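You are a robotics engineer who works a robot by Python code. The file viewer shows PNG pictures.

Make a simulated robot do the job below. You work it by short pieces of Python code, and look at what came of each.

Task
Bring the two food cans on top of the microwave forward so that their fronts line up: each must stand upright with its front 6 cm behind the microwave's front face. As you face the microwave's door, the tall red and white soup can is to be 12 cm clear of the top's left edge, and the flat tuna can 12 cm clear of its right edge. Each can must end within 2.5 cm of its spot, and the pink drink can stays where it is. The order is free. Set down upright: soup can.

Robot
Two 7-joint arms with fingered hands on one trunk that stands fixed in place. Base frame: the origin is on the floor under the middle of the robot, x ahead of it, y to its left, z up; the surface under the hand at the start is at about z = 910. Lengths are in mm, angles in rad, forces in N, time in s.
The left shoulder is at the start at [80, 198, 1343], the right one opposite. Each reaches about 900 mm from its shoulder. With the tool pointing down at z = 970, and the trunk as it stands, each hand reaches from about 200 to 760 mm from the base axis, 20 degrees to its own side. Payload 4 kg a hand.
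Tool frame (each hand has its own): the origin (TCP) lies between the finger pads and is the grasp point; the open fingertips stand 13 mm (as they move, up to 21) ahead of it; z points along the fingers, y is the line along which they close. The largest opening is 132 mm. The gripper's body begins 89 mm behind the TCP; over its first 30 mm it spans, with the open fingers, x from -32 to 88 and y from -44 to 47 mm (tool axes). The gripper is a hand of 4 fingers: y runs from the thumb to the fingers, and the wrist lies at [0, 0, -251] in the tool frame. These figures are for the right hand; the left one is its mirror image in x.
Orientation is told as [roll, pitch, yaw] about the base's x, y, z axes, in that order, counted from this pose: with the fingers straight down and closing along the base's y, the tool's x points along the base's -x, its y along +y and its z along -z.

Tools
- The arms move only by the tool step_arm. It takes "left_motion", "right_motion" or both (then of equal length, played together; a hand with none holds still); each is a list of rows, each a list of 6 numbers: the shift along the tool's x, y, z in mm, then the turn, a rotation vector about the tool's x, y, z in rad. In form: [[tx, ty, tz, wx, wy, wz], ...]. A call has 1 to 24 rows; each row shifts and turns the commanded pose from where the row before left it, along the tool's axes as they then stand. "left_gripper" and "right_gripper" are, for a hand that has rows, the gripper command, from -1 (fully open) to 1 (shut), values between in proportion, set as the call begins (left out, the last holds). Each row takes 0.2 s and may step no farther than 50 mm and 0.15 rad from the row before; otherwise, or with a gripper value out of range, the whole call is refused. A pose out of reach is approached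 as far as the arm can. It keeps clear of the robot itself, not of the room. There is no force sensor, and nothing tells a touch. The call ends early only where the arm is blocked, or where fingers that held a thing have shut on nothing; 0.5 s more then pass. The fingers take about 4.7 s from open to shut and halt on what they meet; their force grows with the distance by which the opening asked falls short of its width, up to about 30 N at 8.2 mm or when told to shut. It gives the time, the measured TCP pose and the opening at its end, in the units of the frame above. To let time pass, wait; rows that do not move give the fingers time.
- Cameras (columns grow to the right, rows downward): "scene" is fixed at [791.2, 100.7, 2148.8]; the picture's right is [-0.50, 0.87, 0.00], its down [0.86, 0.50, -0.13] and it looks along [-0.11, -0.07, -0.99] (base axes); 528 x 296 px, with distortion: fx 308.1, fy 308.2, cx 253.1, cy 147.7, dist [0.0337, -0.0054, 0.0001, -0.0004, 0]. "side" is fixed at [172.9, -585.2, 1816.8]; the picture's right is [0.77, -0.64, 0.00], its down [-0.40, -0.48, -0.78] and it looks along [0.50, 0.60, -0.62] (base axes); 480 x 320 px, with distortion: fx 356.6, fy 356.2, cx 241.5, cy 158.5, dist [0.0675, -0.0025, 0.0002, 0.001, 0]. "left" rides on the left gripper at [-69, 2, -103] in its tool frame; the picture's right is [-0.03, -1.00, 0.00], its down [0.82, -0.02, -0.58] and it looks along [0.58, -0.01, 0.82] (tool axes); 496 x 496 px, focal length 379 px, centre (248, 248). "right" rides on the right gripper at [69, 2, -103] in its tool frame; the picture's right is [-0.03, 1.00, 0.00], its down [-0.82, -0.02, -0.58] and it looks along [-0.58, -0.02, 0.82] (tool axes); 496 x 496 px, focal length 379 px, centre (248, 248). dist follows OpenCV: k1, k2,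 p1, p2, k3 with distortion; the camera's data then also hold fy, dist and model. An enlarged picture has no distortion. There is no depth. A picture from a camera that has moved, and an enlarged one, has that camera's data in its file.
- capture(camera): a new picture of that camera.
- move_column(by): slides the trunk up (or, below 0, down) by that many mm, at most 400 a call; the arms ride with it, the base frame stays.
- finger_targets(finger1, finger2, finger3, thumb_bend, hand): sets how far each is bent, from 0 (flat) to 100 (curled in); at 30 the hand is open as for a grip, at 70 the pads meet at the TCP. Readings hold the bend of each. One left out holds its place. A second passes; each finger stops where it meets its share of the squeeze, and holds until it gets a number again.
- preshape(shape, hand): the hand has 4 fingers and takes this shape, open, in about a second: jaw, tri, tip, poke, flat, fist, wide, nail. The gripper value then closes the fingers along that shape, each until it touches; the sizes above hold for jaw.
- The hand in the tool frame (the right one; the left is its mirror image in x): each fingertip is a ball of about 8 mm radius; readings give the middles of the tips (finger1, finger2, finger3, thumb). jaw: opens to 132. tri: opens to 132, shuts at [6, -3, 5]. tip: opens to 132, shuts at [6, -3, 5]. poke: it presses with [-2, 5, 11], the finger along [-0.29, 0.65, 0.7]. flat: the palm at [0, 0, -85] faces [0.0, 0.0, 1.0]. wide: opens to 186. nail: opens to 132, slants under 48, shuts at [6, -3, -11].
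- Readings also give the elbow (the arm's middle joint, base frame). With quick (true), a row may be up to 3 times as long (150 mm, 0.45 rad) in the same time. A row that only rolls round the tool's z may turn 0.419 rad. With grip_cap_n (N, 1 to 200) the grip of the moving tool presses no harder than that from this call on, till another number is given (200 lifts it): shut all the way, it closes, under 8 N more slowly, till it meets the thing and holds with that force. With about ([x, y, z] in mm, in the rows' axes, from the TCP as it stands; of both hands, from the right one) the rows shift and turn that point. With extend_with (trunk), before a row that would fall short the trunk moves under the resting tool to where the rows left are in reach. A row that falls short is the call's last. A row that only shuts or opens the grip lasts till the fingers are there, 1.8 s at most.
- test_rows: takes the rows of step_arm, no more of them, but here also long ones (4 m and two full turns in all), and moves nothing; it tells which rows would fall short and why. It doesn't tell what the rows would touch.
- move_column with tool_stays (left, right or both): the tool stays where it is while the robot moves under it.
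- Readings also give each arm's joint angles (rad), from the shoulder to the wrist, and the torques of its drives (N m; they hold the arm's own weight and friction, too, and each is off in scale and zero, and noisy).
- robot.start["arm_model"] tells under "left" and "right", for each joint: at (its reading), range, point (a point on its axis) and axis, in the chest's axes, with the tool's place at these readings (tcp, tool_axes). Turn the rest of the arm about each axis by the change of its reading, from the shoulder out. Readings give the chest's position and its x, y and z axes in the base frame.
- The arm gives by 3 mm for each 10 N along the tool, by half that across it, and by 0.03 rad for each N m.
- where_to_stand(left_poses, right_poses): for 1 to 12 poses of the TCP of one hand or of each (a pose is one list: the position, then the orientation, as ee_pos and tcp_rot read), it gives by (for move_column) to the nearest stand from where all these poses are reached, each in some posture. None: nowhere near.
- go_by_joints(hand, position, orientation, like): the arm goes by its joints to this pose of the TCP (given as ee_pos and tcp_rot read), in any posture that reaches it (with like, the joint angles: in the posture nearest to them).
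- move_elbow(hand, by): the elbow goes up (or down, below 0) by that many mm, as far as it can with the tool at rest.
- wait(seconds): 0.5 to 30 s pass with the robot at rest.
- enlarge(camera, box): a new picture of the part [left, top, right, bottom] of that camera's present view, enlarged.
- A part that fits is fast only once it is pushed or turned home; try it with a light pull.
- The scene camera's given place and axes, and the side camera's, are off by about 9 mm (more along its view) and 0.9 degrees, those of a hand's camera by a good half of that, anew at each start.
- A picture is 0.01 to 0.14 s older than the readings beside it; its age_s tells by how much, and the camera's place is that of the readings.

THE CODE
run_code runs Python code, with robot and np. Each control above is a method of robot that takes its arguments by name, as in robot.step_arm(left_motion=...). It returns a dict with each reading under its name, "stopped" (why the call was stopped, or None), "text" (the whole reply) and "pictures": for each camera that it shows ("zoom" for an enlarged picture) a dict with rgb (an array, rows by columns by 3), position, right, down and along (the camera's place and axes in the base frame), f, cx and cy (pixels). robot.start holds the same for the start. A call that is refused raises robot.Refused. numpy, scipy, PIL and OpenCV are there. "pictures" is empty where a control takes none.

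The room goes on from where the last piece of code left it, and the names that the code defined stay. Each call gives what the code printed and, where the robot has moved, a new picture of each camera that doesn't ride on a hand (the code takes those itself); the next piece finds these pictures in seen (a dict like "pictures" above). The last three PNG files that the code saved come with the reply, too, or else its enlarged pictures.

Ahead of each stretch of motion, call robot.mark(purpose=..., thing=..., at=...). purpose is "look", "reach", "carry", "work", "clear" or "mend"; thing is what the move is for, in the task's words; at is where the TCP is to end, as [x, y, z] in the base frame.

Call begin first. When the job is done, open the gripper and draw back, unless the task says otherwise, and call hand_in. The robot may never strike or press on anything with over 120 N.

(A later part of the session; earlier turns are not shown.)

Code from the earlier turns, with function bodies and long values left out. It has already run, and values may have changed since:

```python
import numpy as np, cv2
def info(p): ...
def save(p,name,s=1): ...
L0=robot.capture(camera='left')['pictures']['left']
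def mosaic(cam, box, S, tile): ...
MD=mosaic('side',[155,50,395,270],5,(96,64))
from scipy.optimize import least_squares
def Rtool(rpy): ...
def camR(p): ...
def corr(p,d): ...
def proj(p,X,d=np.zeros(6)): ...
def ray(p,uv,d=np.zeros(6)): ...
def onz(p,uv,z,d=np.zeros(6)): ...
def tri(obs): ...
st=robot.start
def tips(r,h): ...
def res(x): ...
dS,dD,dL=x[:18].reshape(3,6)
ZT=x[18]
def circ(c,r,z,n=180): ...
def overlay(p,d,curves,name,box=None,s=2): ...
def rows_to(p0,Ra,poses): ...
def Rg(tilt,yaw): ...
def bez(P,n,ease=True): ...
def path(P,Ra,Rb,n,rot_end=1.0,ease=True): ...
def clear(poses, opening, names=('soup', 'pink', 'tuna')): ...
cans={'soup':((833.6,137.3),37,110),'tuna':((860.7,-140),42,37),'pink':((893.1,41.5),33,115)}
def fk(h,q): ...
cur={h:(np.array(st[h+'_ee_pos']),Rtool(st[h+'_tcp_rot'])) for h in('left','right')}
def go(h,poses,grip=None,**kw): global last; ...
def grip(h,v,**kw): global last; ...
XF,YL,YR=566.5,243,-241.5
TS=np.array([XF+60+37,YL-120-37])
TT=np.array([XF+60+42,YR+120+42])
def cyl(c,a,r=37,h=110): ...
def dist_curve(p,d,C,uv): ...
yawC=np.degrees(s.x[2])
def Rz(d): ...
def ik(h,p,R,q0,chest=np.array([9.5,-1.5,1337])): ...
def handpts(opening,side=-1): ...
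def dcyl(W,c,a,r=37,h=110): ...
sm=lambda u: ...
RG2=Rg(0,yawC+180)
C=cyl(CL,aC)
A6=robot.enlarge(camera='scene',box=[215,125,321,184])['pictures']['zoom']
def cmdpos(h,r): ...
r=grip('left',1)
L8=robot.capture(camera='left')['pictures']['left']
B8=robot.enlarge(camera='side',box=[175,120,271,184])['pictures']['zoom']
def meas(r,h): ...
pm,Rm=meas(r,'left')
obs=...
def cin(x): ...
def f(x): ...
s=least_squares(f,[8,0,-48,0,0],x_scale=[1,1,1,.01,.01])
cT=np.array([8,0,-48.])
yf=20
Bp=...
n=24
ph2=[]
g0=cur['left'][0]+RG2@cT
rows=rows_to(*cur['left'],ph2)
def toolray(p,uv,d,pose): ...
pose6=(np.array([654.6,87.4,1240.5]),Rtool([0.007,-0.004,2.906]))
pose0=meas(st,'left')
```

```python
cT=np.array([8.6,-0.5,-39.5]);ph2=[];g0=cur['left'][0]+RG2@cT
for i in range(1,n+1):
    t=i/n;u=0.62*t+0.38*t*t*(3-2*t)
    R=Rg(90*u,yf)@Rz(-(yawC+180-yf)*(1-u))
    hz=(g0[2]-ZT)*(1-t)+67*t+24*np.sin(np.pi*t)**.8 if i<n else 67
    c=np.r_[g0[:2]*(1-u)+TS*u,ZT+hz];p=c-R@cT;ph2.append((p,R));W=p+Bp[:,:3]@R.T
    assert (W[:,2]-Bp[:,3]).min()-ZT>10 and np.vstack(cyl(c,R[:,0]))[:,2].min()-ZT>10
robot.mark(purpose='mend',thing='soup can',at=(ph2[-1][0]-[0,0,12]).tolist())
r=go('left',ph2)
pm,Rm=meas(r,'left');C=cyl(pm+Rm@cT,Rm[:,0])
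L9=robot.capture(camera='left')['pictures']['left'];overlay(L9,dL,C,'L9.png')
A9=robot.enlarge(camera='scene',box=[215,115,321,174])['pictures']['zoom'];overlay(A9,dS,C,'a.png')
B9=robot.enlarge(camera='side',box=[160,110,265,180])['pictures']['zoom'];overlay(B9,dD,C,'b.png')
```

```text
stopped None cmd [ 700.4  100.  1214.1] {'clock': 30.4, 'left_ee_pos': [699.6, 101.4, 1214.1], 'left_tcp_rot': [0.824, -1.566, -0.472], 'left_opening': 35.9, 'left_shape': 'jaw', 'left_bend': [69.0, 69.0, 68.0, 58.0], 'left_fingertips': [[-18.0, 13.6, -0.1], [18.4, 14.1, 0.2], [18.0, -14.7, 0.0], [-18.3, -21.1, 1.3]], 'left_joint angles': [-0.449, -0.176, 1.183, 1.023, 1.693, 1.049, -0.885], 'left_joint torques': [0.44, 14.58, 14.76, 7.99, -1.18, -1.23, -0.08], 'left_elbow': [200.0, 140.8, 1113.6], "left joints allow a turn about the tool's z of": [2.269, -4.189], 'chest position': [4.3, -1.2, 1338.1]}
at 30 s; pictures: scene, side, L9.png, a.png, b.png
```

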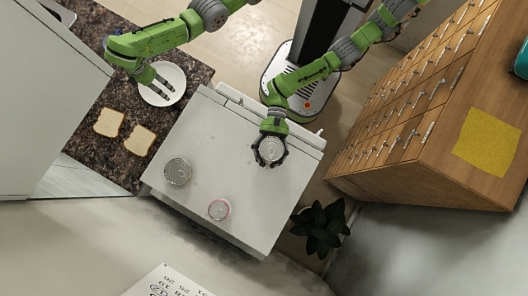

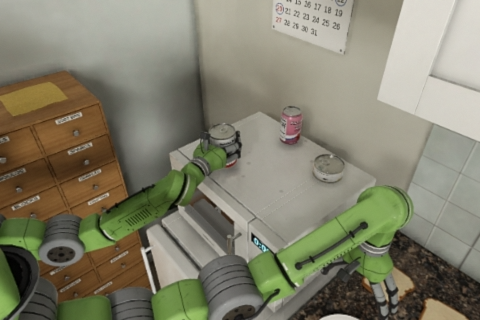

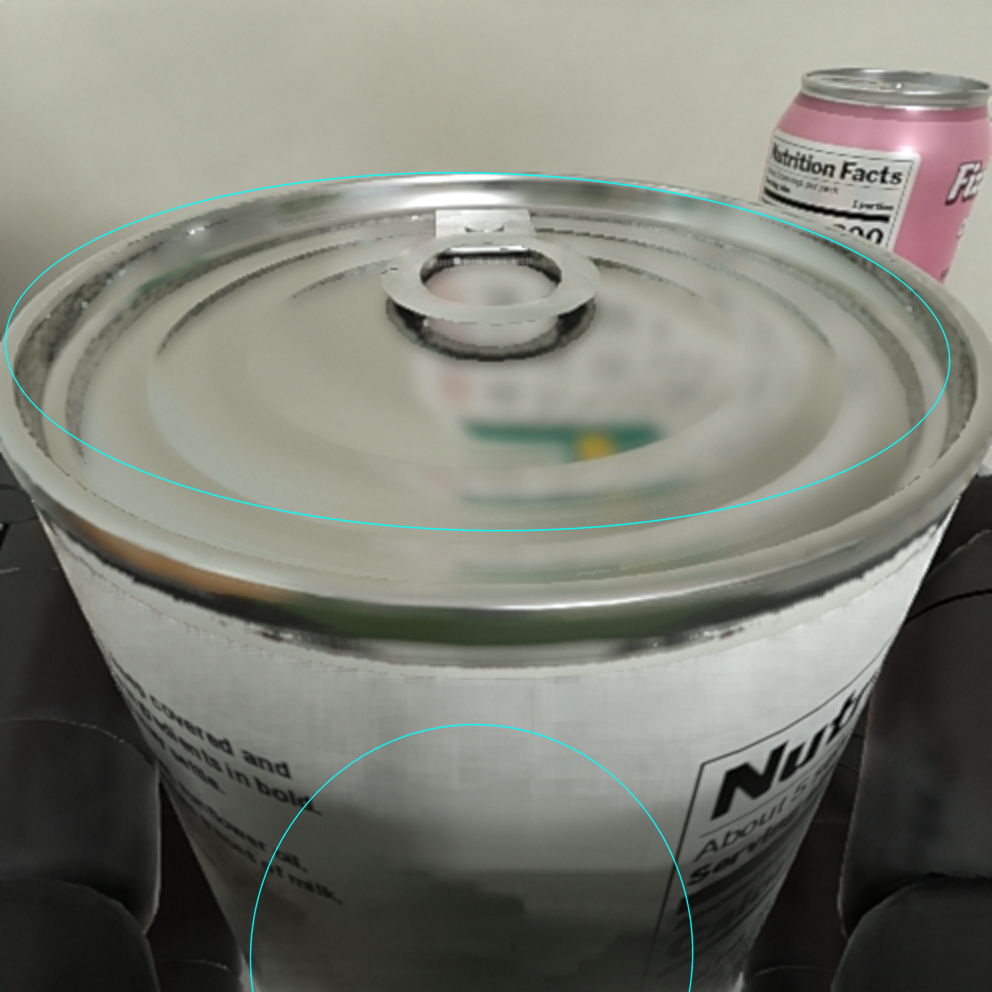

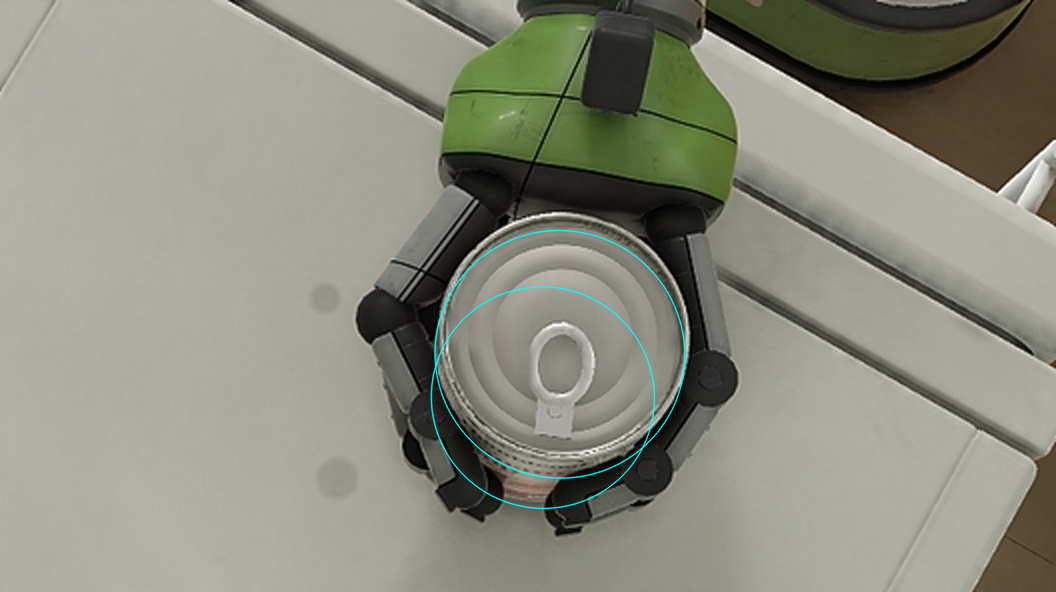

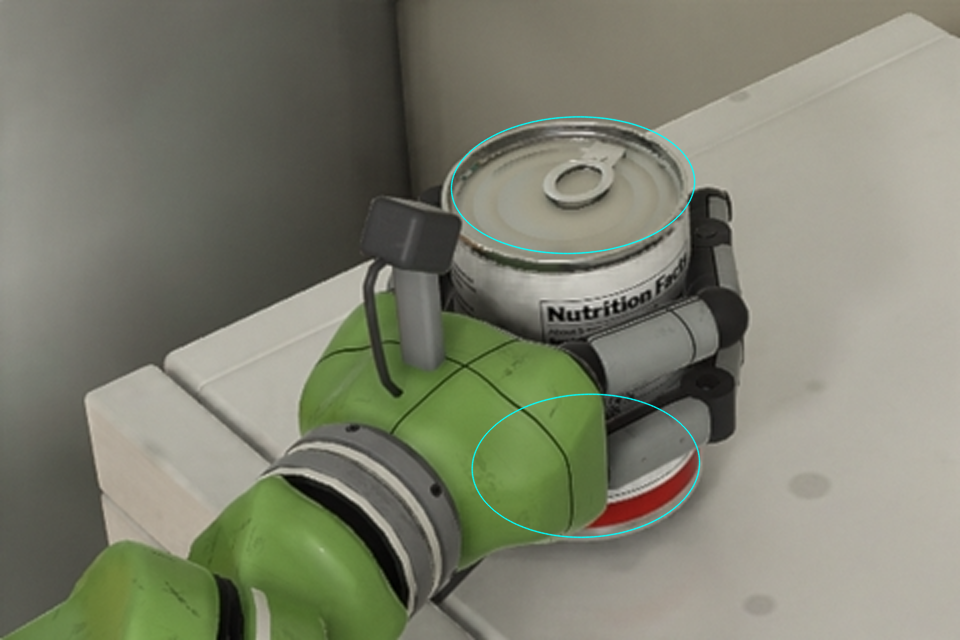

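```python
obs=[(A9,dS,0,[(563,212),(690,335),(439,335),(565,461),(475,247),(652,247)]),
(B9,dD,0,[(570,121),(446,190),(692,196),(570,263),(640,133)]),(B9,dD,1,[(590,542),(650,527),(690,497),(701,470)]),
(L9,dL,0,[(500,173),(250,203),(60,285),(100,520),(300,585),(500,598),(750,570),(930,490),(900,258),(750,203)])]
def f(x):
    C=cyl(x[:3],[x[3],x[4],-1],37.3);return [dist_curve(p,d,C[k],np.array(uv)/2)/(8 if p is L9 else 1) for p,d,k,l in obs for uv in l]+[x[3]/.05,x[4]/.05]
s=least_squares(f,np.r_[pm+Rm@cT,0,0],x_scale=[1,1,1,.01,.01]);print(s.x[:3],np.degrees(s.x[3:]),s.fun)
C=cyl(s.x[:3],[s.x[3],s.x[4],-1],37.3);print(C[1].mean(0),C[1][:,2].min()-ZT,C[1][:,2].max()-ZT,Rm.T@(s.x[:3]-pm),np.degrees(Rm[:2,0]))
overlay(L9,dL,C,'L9.png');overlay(A9,dS,C,'a.png');overlay(B9,dD,C,'b.png')
```

```text
[ 659.6   85.  1206. ] [ 1.  -0.4] [ 0.7  1.8  2.   0.5  0.4  2.2  0.   1.8  3.   1.2  0.3  0.6  0.4  0.3
  0.4  0.   0.5  1.2  0.8  0.5  0.6  0.4  0.4  0.4  0.1  0.4 -0.1]
[ 660.5   84.4 1151. ] 11.730625508837875 13.158800493064746 [  8.3  -1.6 -43.2] [-0.2  0.1]
at 30 s; pictures: L9.png, a.png, b.png
```

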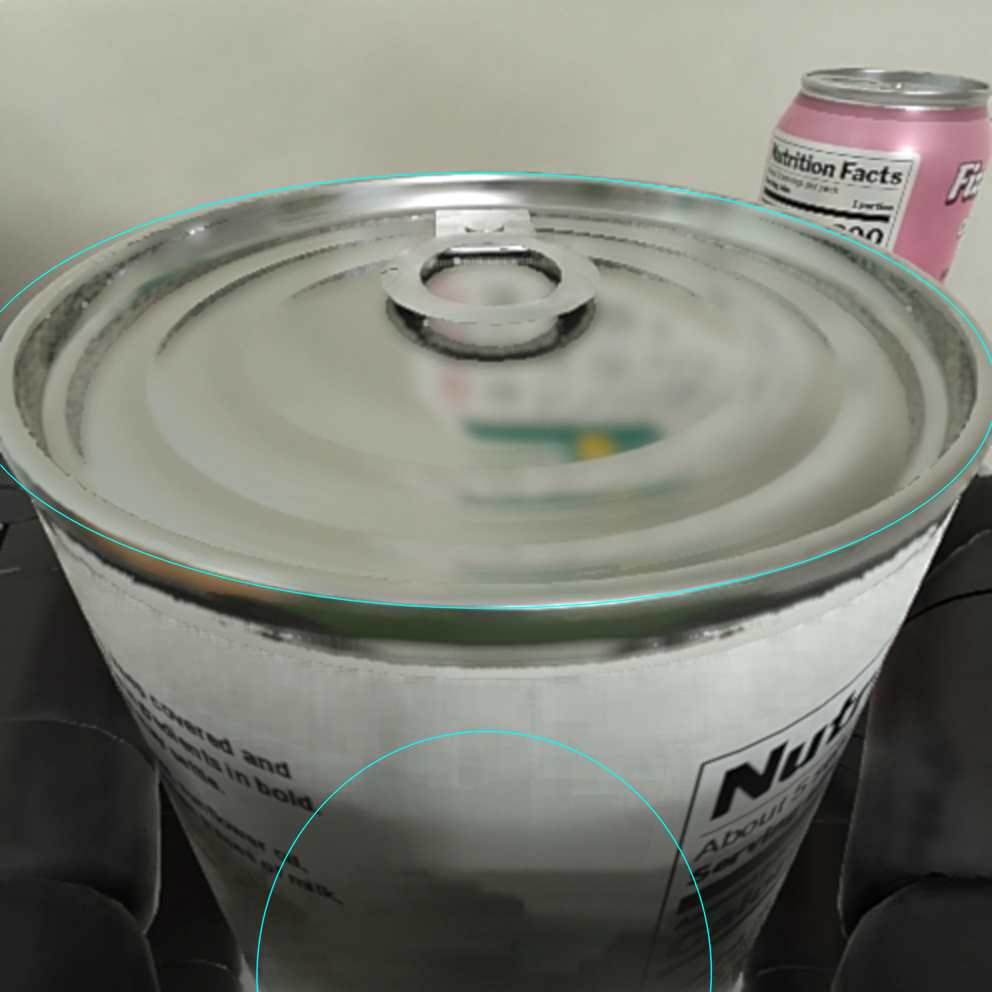

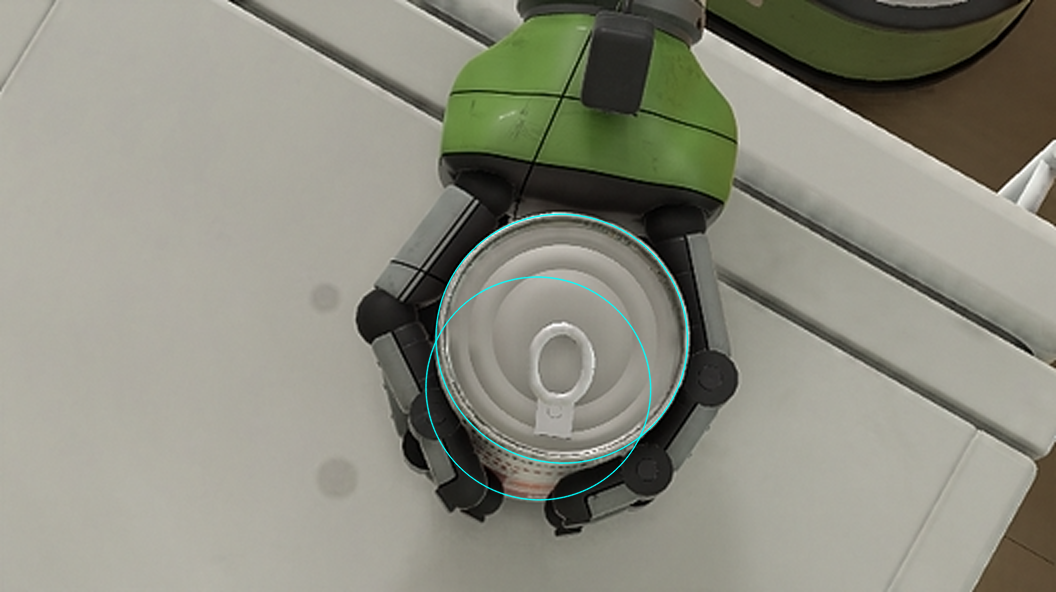

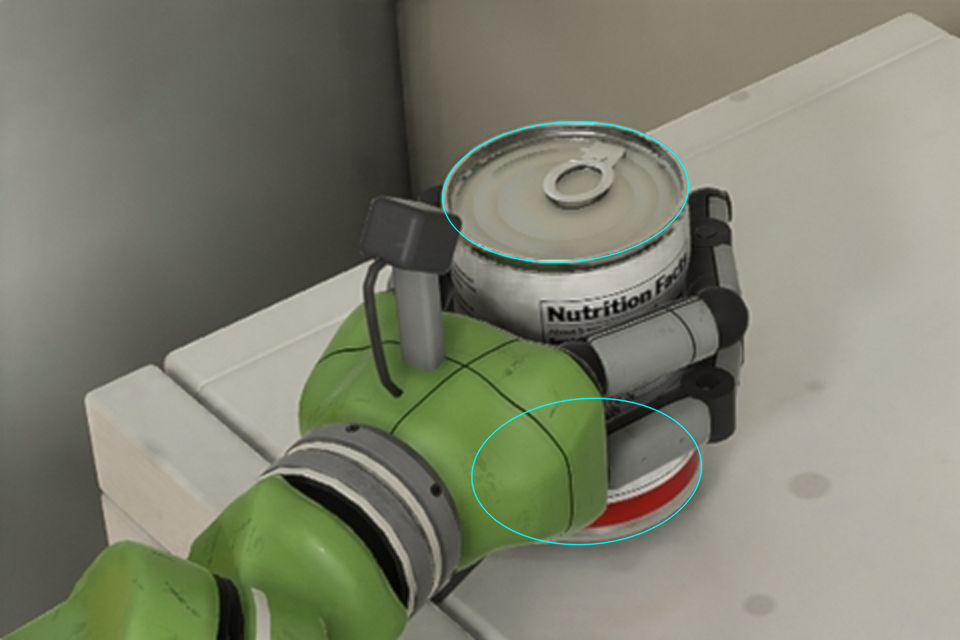

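```python
p,R=cur['left'];E=p+[3.5,1.3,-13]
robot.mark(purpose='carry',thing='soup can',at=E.tolist())
r=go('left',[(p+[2.2,.8,-5],R),(p+[3.5,1.3,-9],R),(p+[3.5,1.3,-11.5],R),(E,R)])
cvS=[circ(TS,37,ZT+z) for z in(0,110)]
A9=robot.enlarge(camera='scene',box=[215,115,321,174])['pictures']['zoom'];overlay(A9,dS,cvS,'a.png')
B9=robot.enlarge(camera='side',box=[160,110,265,180])['pictures']['zoom'];overlay(B9,dD,cvS,'b.png')
```

```text
stopped None cmd [ 703.9  101.3 1201.1] {'clock': 31.5, 'left_ee_pos': [702.0, 102.0, 1201.3], 'left_tcp_rot': [0.522, -1.566, -0.168], 'left_opening': 35.9, 'left_shape': 'jaw', 'left_bend': [69.0, 69.0, 68.0, 58.0], 'left_fingertips': [[-18.0, 13.6, -0.1], [18.4, 14.1, 0.2], [18.0, -14.7, 0.0], [-18.3, -21.1, 1.3]], 'left_joint angles': [-0.443, -0.173, 1.159, 1.016, 1.684, 1.031, -0.85], 'left_joint torques': [0.83, 12.55, 13.61, 7.44, -0.88, -0.7, -0.05], 'left_elbow': [198.2, 141.0, 1110.9], "left joints allow a turn about the tool's z of": [2.443, -4.014], 'chest position': [3.9, -1.4, 1338.2]}
at 32 s; pictures: scene, side, a.png, b.png
```

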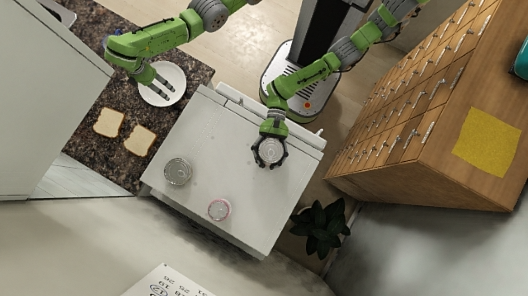

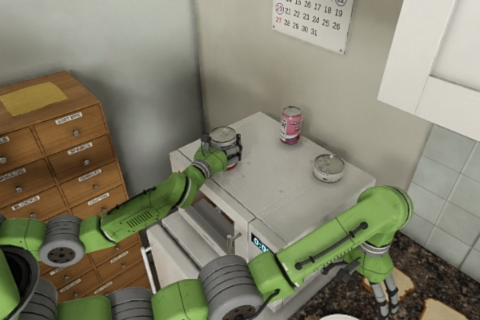

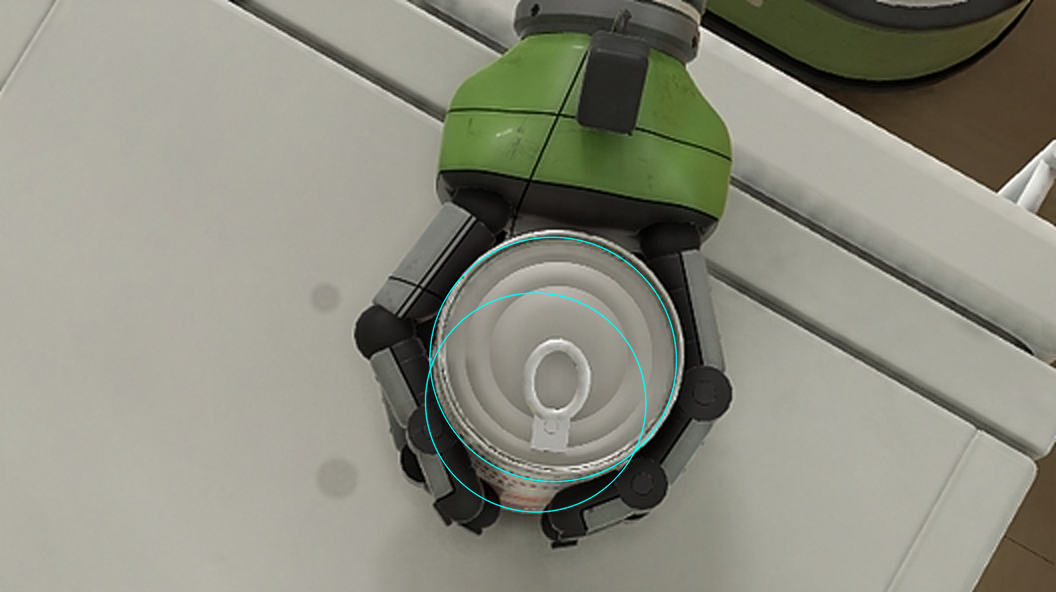

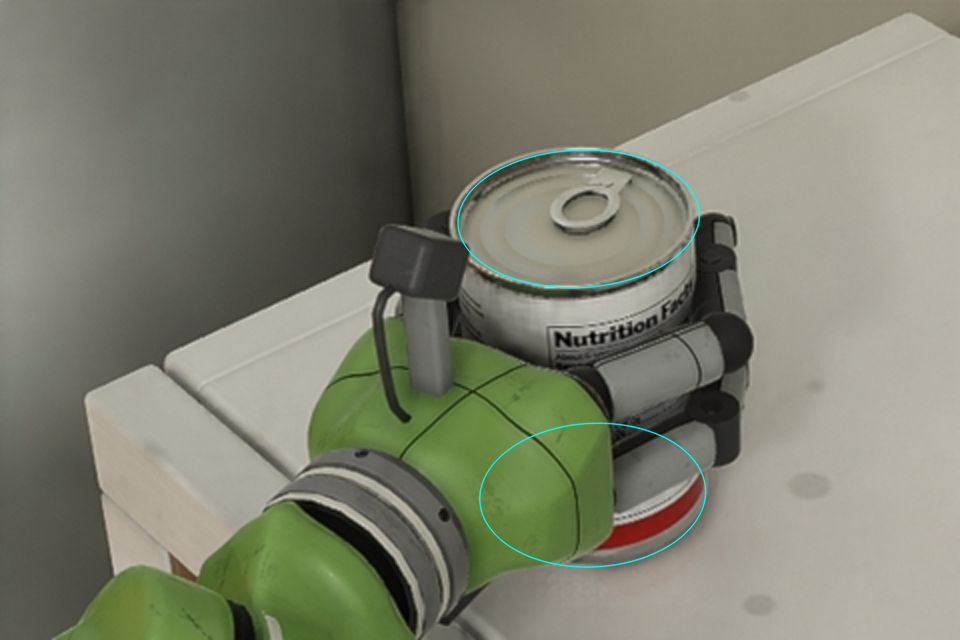

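```python
p,R=cur['left'];PK=np.array([560.,215,1270]);RK=Rg(70,15)
robot.mark(purpose='clear',thing='soup can',at=PK.tolist())
r=grip('left',-1)
L10=robot.capture(camera='left')['pictures']['left'];overlay(L10,dL,cvS,'L10.png')
A9=robot.enlarge(camera='scene',box=[215,115,321,174])['pictures']['zoom'];overlay(A9,dS,cvS,'a.png')
S0=st['pictures']['scene'];D0=st['pictures']['side']
def und(p,uv):
    K=np.array([[p['f'],0,p['cx']],[0,p['fy'],p['cy']],[0,0,1]]);q=cv2.undistortPoints(np.array([[uv]],float),K,p['dist'])[0,0];return q*p['f']+[p['cx'],p['cy']]
print('drawer cabinet top corner',tri([(S0,und(S0,(418,159)),dS),(L0,(0,257),dL)]), onz(L0,(165,78),0,dL),onz(S0,und(S0,(418,159)),1150,dS))
```

```text
stopped None {'clock': 33.7, 'left_ee_pos': [703.2, 102.4, 1200.8], 'left_tcp_rot': [0.237, -1.562, 0.117], 'left_opening': 130.0, 'left_shape': 'jaw', 'left_bend': [30.0, 30.0, 30.0, 31.0], 'left_fingertips': [[-17.9, 73.8, 5.0], [18.1, 73.9, 5.4], [18.4, -74.2, 5.5], [-17.7, -74.0, 4.3]], 'left_joint angles': [-0.443, -0.171, 1.157, 1.014, 1.688, 1.033, -0.852], 'left_joint torques': [0.26, 11.65, 12.61, 6.69, -0.75, -0.58, -0.06], 'left_elbow': [198.2, 141.0, 1110.9], "left joints allow a turn about the tool's z of": [2.443, -4.014]}
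drawer cabinet top corner [313.8 648.7 821.7] [465.9 472.9  -0. ] [ 430.1  514.2 1150. ]
at 34 s; pictures: scene, side, L10.png, a.png
```

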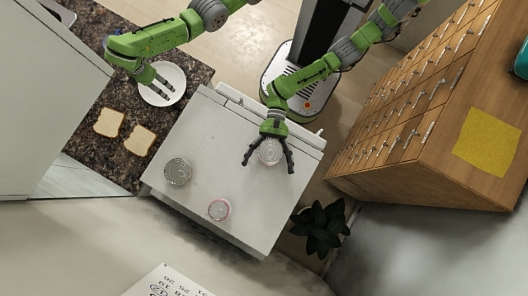

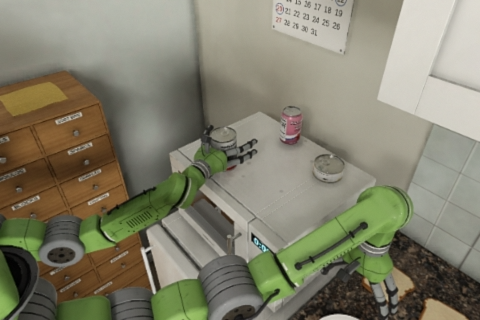

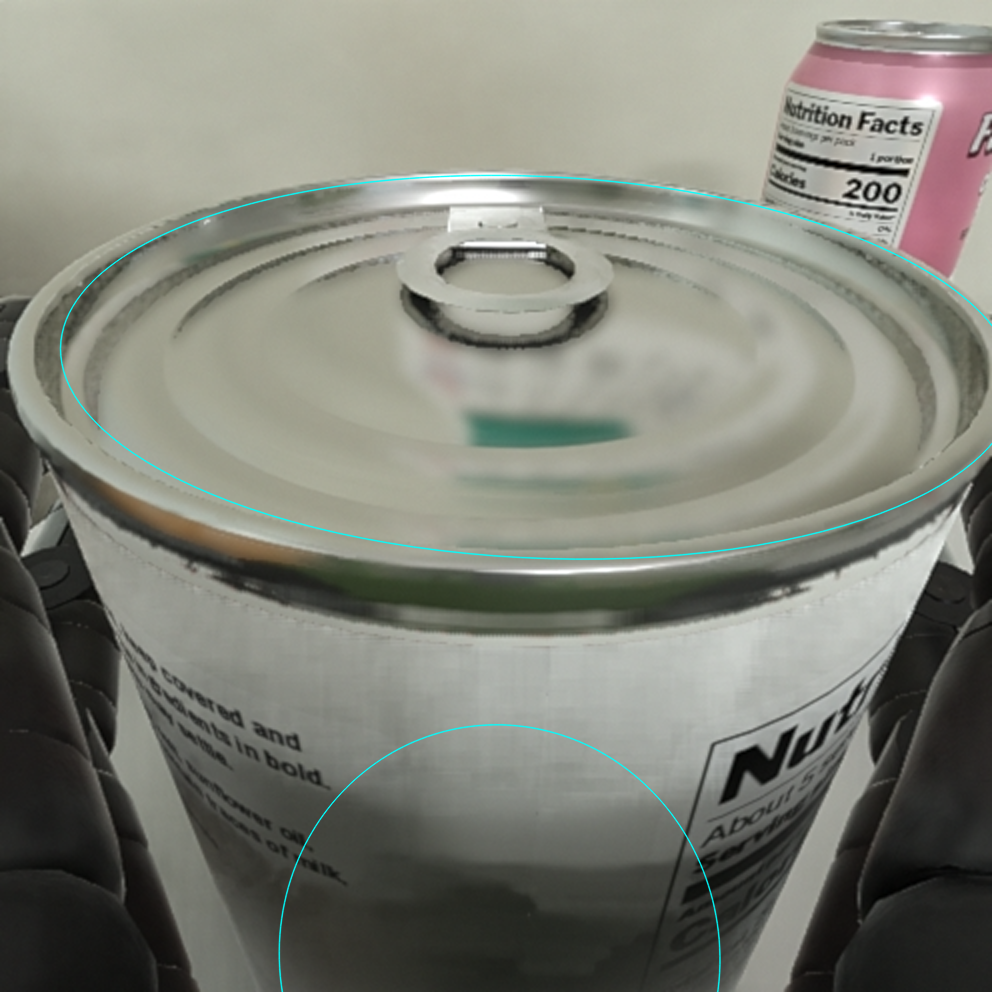

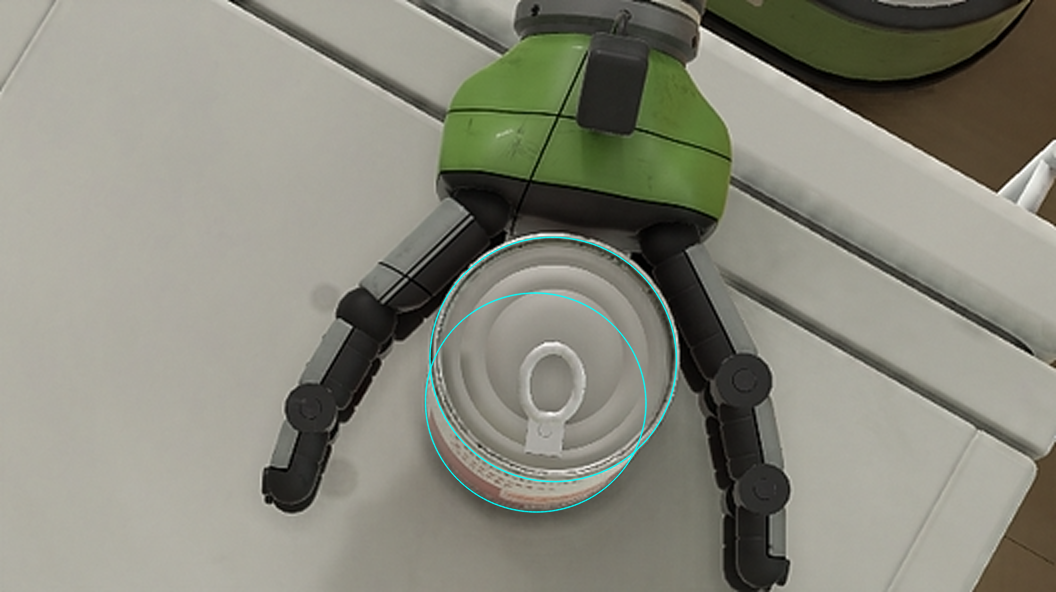

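```python
p,R=cur['left'];PK=np.array([575.,200,1280]);RK=Rg(75,15)
poses=path([p,p-100*R[:,2]+[0,0,25],[555,55,1270],PK],R,RK,12)
B=handpts(132);cS=np.r_[TS,ZT+55];up=np.array([0,0,1.])
cl=[round((dcyl(a+B[:,:3]@b.T,cS,up)-B[:,3]).min()) for a,b in [(p,R)]+poses];print(cl)
assert min(cl[2:])>12
robot.mark(purpose='clear',thing='soup can',at=PK.tolist())
r=go('left',poses)
cans['soup']=(tuple(TS),37,110)
print(cmdpos('right',r),r['right_ee_pos'])
cur['right']=(cmdpos('right',r),Rg(0,0))
RT=Rg(34,4);GT=np.array([862,-140,0.])-5*RT[:,2];GT[2]=ZT+26
fw=np.array([np.cos(np.radians(4)),np.sin(np.radians(4)),0]);PT=GT-62*fw+[0,0,38]
p,R=cur['right']
posesR=path([p,p+[0,-5,150],[690,-170,1260],PT],R,RT,16,rot_end=.9)
B=handpts(132,side=1)
def dbox(W):
    d=np.maximum(np.maximum(np.array([XF,YR,850])-W,W-np.array([948,YL,ZT])),0);return np.linalg.norm(d,axis=1)
def dcab(W):
    d=np.maximum(np.maximum(np.array([719,-1500,1499])-W,W-np.array([1050,-302,2300])),0);return np.linalg.norm(d,axis=1)
for a,b in [(p,R)]+posesR:
    W=a+B[:,:3]@b.T;print(a,round((dbox(W)-B[:,3]).min()),round((dcab(W)-B[:,3]).min()),round((dcyl(W,np.r_[860.7,-140,ZT+18.5],up,42,37)-B[:,3]).min()))
print(robot.test_rows(right_motion=rows_to(p,R,posesR+[(GT,RT),(GT+np.r_[TT-[860.7,-140],0],RT)]))['text'])
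```

```text
[7, 13, 26, 27, 27, 31, 38, 35, 28, 26, 29, 33, 37]
stopped None cmd [ 575.  200. 1280.] {'clock': 36.6, 'left_ee_pos': [574.4, 201.8, 1281.6], 'left_tcp_rot': [-0.009, -1.301, 0.276], 'left_opening': 130.0, 'left_shape': 'jaw', 'left_bend': [30.0, 30.0, 30.0, 31.0], 'left_fingertips': [[-17.9, 73.8, 5.0], [18.1, 73.9, 5.4], [18.4, -74.2, 5.5], [-17.7, -74.0, 4.3]], 'left_joint angles': [-0.229, -0.728, 1.632, 1.552, 2.215, 1.457, -1.663], 'left_joint torques': [0.03, 5.84, 10.96, 5.28, -0.39, -0.73, -0.03], 'left_elbow': [118.9, 187.9, 1137.4], "left joints allow a turn about the tool's z of": [1.396, -5.061], 'chest position': [3.5, -1.0, 1334.8]}
[ 642.5 -402.9 1104.2] [644.3, -403.4, 1103.5]
[ 642.5 -402.9 1104.2] 64 113 215
[ 642.5 -402.9 1113.5] 64 107 215
[ 643.  -401.4 1128.8] 63 97 214
[ 644.2 -396.3 1148.7] 62 87 210
[ 647.  -385.3 1170.7] 63 79 202
[ 651.9 -367.3 1191.8] 60 74 191
[ 659.  -343.1 1209.5] 60 73 177
[ 668.4 -314.9 1222.7] 66 73 159
[ 679.8 -284.8 1231.2] 74 75 140
[ 693.2 -254.5 1235.5] 77 81 122
[ 708.4 -225.8 1236. ] 77 91 106
[ 725.1 -200.  1233.2] 73 103 93
[ 742.8 -178.7 1227.8] 67 115 81
[ 760.4 -162.7 1220.7] 59 126 70
[ 776.5 -152.4 1213.3] 51 130 60
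[ 789.3 -146.9 1206.8] 45 132 52
[ 797.4 -144.5 1202.5] 41 133 47
every row is in reach
right fingertips at the last pose, as now bent (base frame): [[650.0, -7.0, 1151.0], [680.0, -5.0, 1171.0], [690.0, -152.0, 1171.0], [660.0, -154.0, 1151.0]]
at 37 s; pictures: scene, side
```

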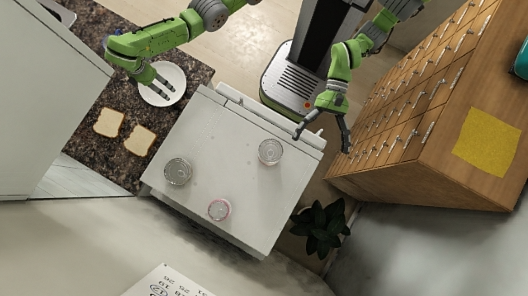

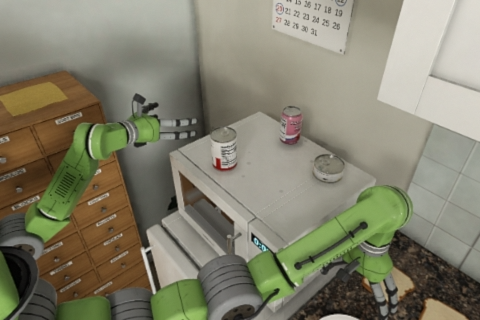

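```python
robot.mark(purpose='reach',thing='tuna can',at=GT.tolist())
r=go('right',posesR,grip=-0.7)
cvT=[circ(cans['tuna'][0],42,ZT+z) for z in(0,37)]
R1=robot.capture(camera='right')['pictures']['right'];overlay(R1,np.zeros(6),cvT,'R1.png')
T=tips(r,'right');tc=[circ(t[:2],8,t[2]) for t in T];print(T)
A=robot.enlarge(camera='scene',box=[125,120,250,190])['pictures']['zoom'];overlay(A,dS,cvT+tc,'a.png')
Bz=robot.enlarge(camera='side',box=[265,135,361,199])['pictures']['zoom'];overlay(Bz,dD,cvT+tc,'b.png')
```

```text
stopped None cmd [ 797.4 -144.5 1202.5] {'clock': 40.8, 'right_ee_pos': [797.7, -144.2, 1202.8], 'right_tcp_rot': [0.004, -0.59, 0.064], 'right_opening': 111.1, 'right_shape': 'jaw', 'right_bend': [36.0, 36.0, 36.0, 37.0], 'right_fingertips': [[18.5, 63.8, 4.8], [-18.0, 64.3, 4.2], [-17.4, -63.4, 4.9], [18.5, -63.8, 5.3]], 'right_joint angles': [-0.075, 1.052, 0.216, 0.99, 2.454, 2.044, 0.892], 'right_joint torques': [0.43, 19.65, 12.95, 5.31, -0.06, -0.54, 0.01], 'right_elbow': [395.3, -172.4, 1246.0], "right joints allow a turn about the tool's z of": [2.094, -4.014], 'chest position': [3.2, -0.7, 1347.2]}
[[ 780.8  -81.3 1188.7]
 [ 810.7  -78.9 1209.5]
 [ 819.  -206.3 1208.2]
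 [ 789.5 -208.6 1187.9]]
at 41 s; pictures: scene, side, R1.png, a.png, b.png
```

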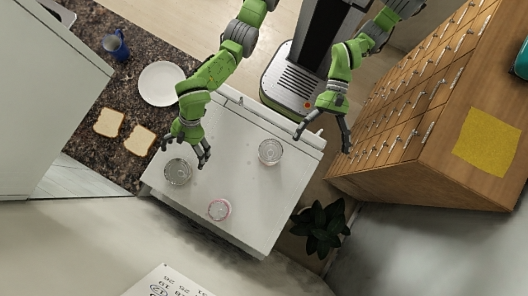

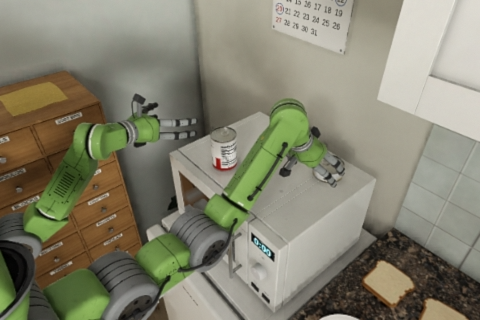

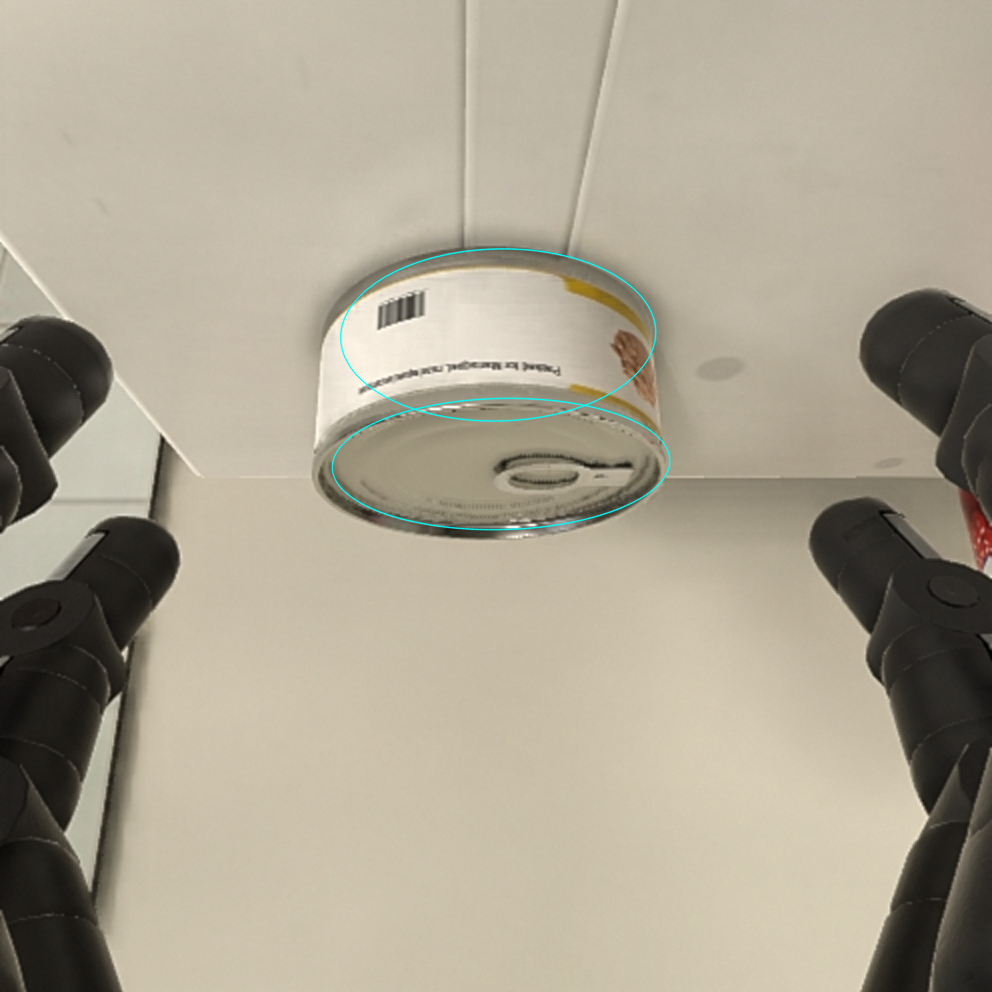

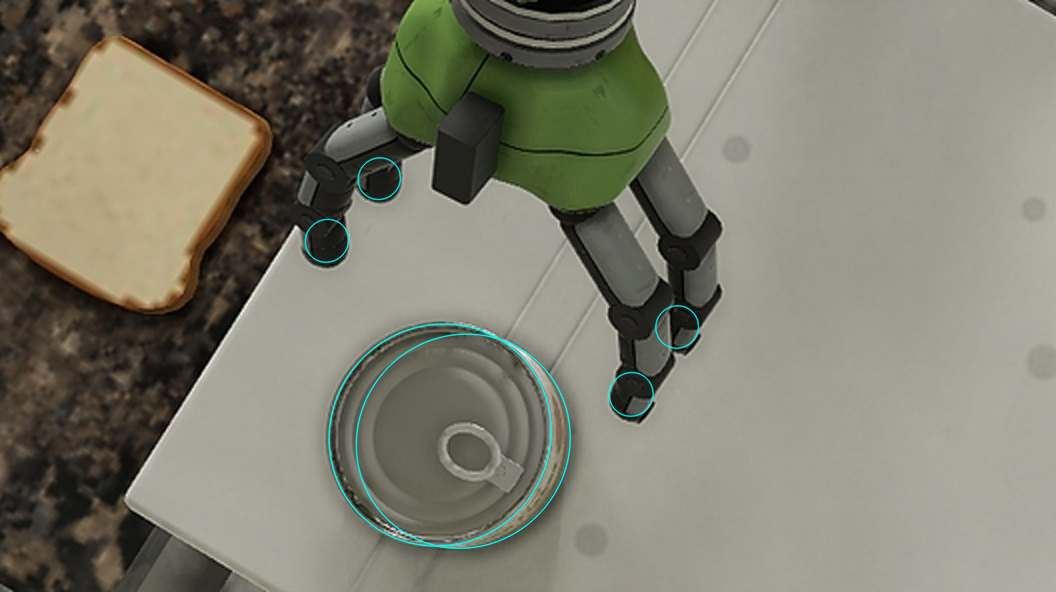

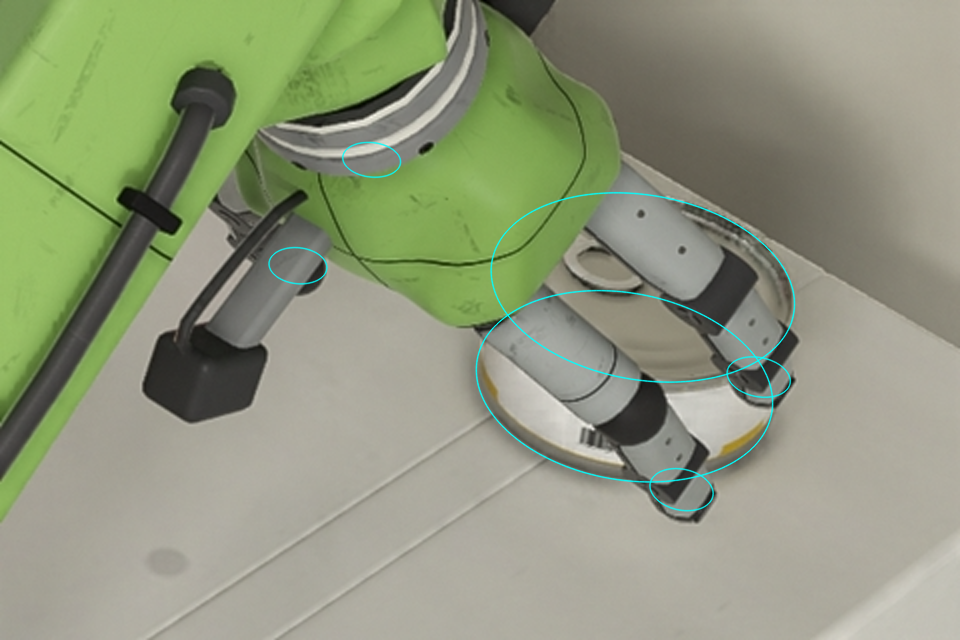

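```python
p,R=cur['right']
r=go('right',path([p,GT],RT,RT,6))
def views(r,cvs,sbox,dbox_):
    global Rp,A,Bz
    Rp=robot.capture(camera='right')['pictures']['right'];save(Rp,'R1.png',2)
    T=tips(r,'right');print(T-[0,0,ZT])
    A=robot.enlarge(camera='scene',box=sbox)['pictures']['zoom'];overlay(A,dS,cvs,'a.png')
    Bz=robot.enlarge(camera='side',box=dbox_)['pictures']['zoom'];overlay(Bz,dD,cvs,'b.png')
views(r,cvT,[125,130,250,200],[275,135,371,199])
```

```text
stopped None cmd [ 859.2 -140.2 1164.5] {'clock': 43.0, 'right_ee_pos': [858.5, -139.1, 1164.2], 'right_tcp_rot': [0.004, -0.59, 0.064], 'right_opening': 111.1, 'right_shape': 'jaw', 'right_bend': [36.0, 36.0, 36.0, 37.0], 'right_fingertips': [[18.5, 63.8, 4.8], [-18.0, 64.3, 4.2], [-17.4, -63.4, 4.9], [18.5, -63.8, 5.3]], 'right_joint angles': [-0.075, 1.395, -0.07, 0.578, 2.683, 1.557, 1.119], 'right_joint torques': [0.21, 21.98, 14.29, 6.08, -0.11, -0.69, 0.03], 'right_elbow': [413.4, -173.2, 1314.0], "right joints allow a turn about the tool's z of": [1.745, -4.189], 'chest position': [3.4, -0.7, 1347.2]}
[[ 841.6  -76.2   11.6]
 [ 871.5  -73.8   32.4]
 [ 879.8 -201.2   31.1]
 [ 850.3 -203.5   10.7]]
at 43 s; pictures: scene, side, R1.png, a.png, b.png
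```

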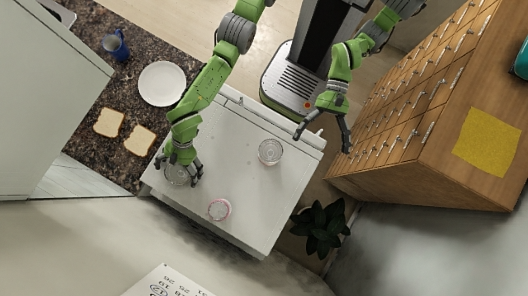

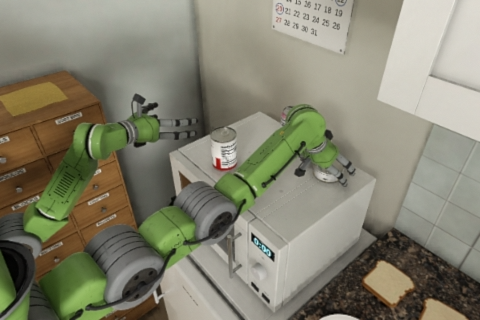

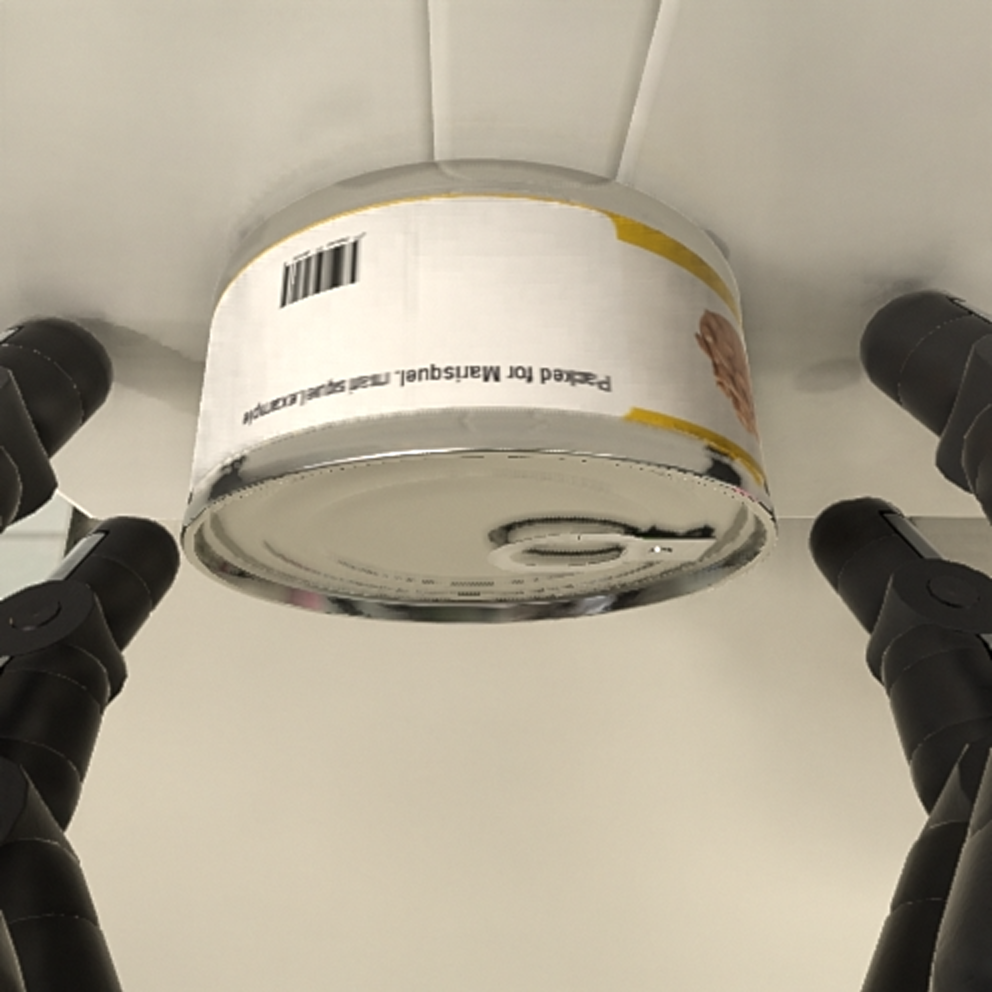

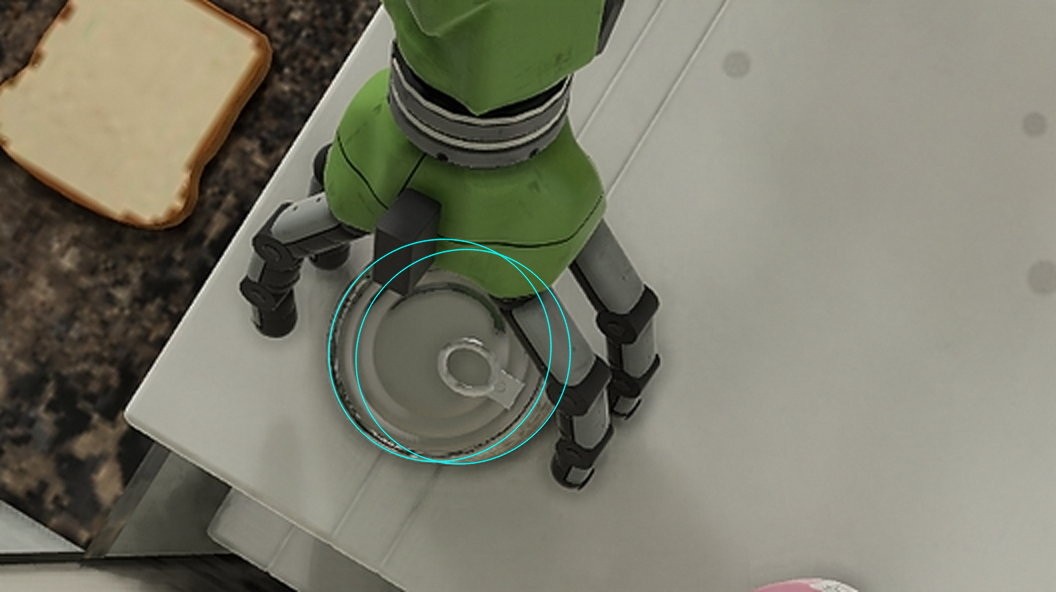

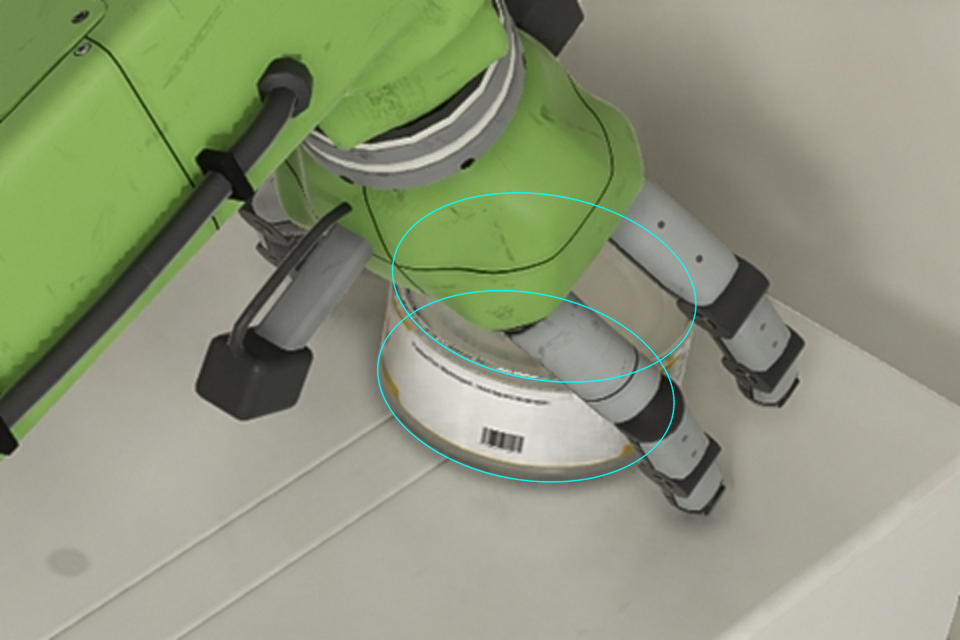

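```python
r=grip('right',-0.11,grip_cap_n=6)
views(r,cvT,[125,130,250,200],[275,135,371,199])
```

```text
stopped None {'clock': 44.5, 'right_ee_pos': [858.8, -138.8, 1164.5], 'right_tcp_rot': [0.006, -0.59, 0.064], 'right_opening': 76.9, 'right_shape': 'jaw', 'right_bend': [48.0, 49.0, 46.0, 46.0], 'right_fingertips': [[18.0, 44.4, 6.4], [-18.4, 42.5, 5.3], [-17.9, -47.3, 4.0], [18.1, -48.8, 6.0]], 'right_joint angles': [-0.073, 1.401, -0.075, 0.572, 2.686, 1.553, 1.121], 'right_joint torques': [0.71, 21.8, 14.41, 5.73, -0.15, -0.73, 0.0], 'right_elbow': [418.6, -173.3, 1310.7], "right joints allow a turn about the tool's z of": [1.745, -4.189]}
[[ 844.4  -95.2   10.8]
 [ 874.1  -95.2   32. ]
 [ 879.  -184.9   32.4]
 [ 850.4 -188.2   10.7]]
at 45 s; pictures: scene, side, R1.png, a.png, b.png
```

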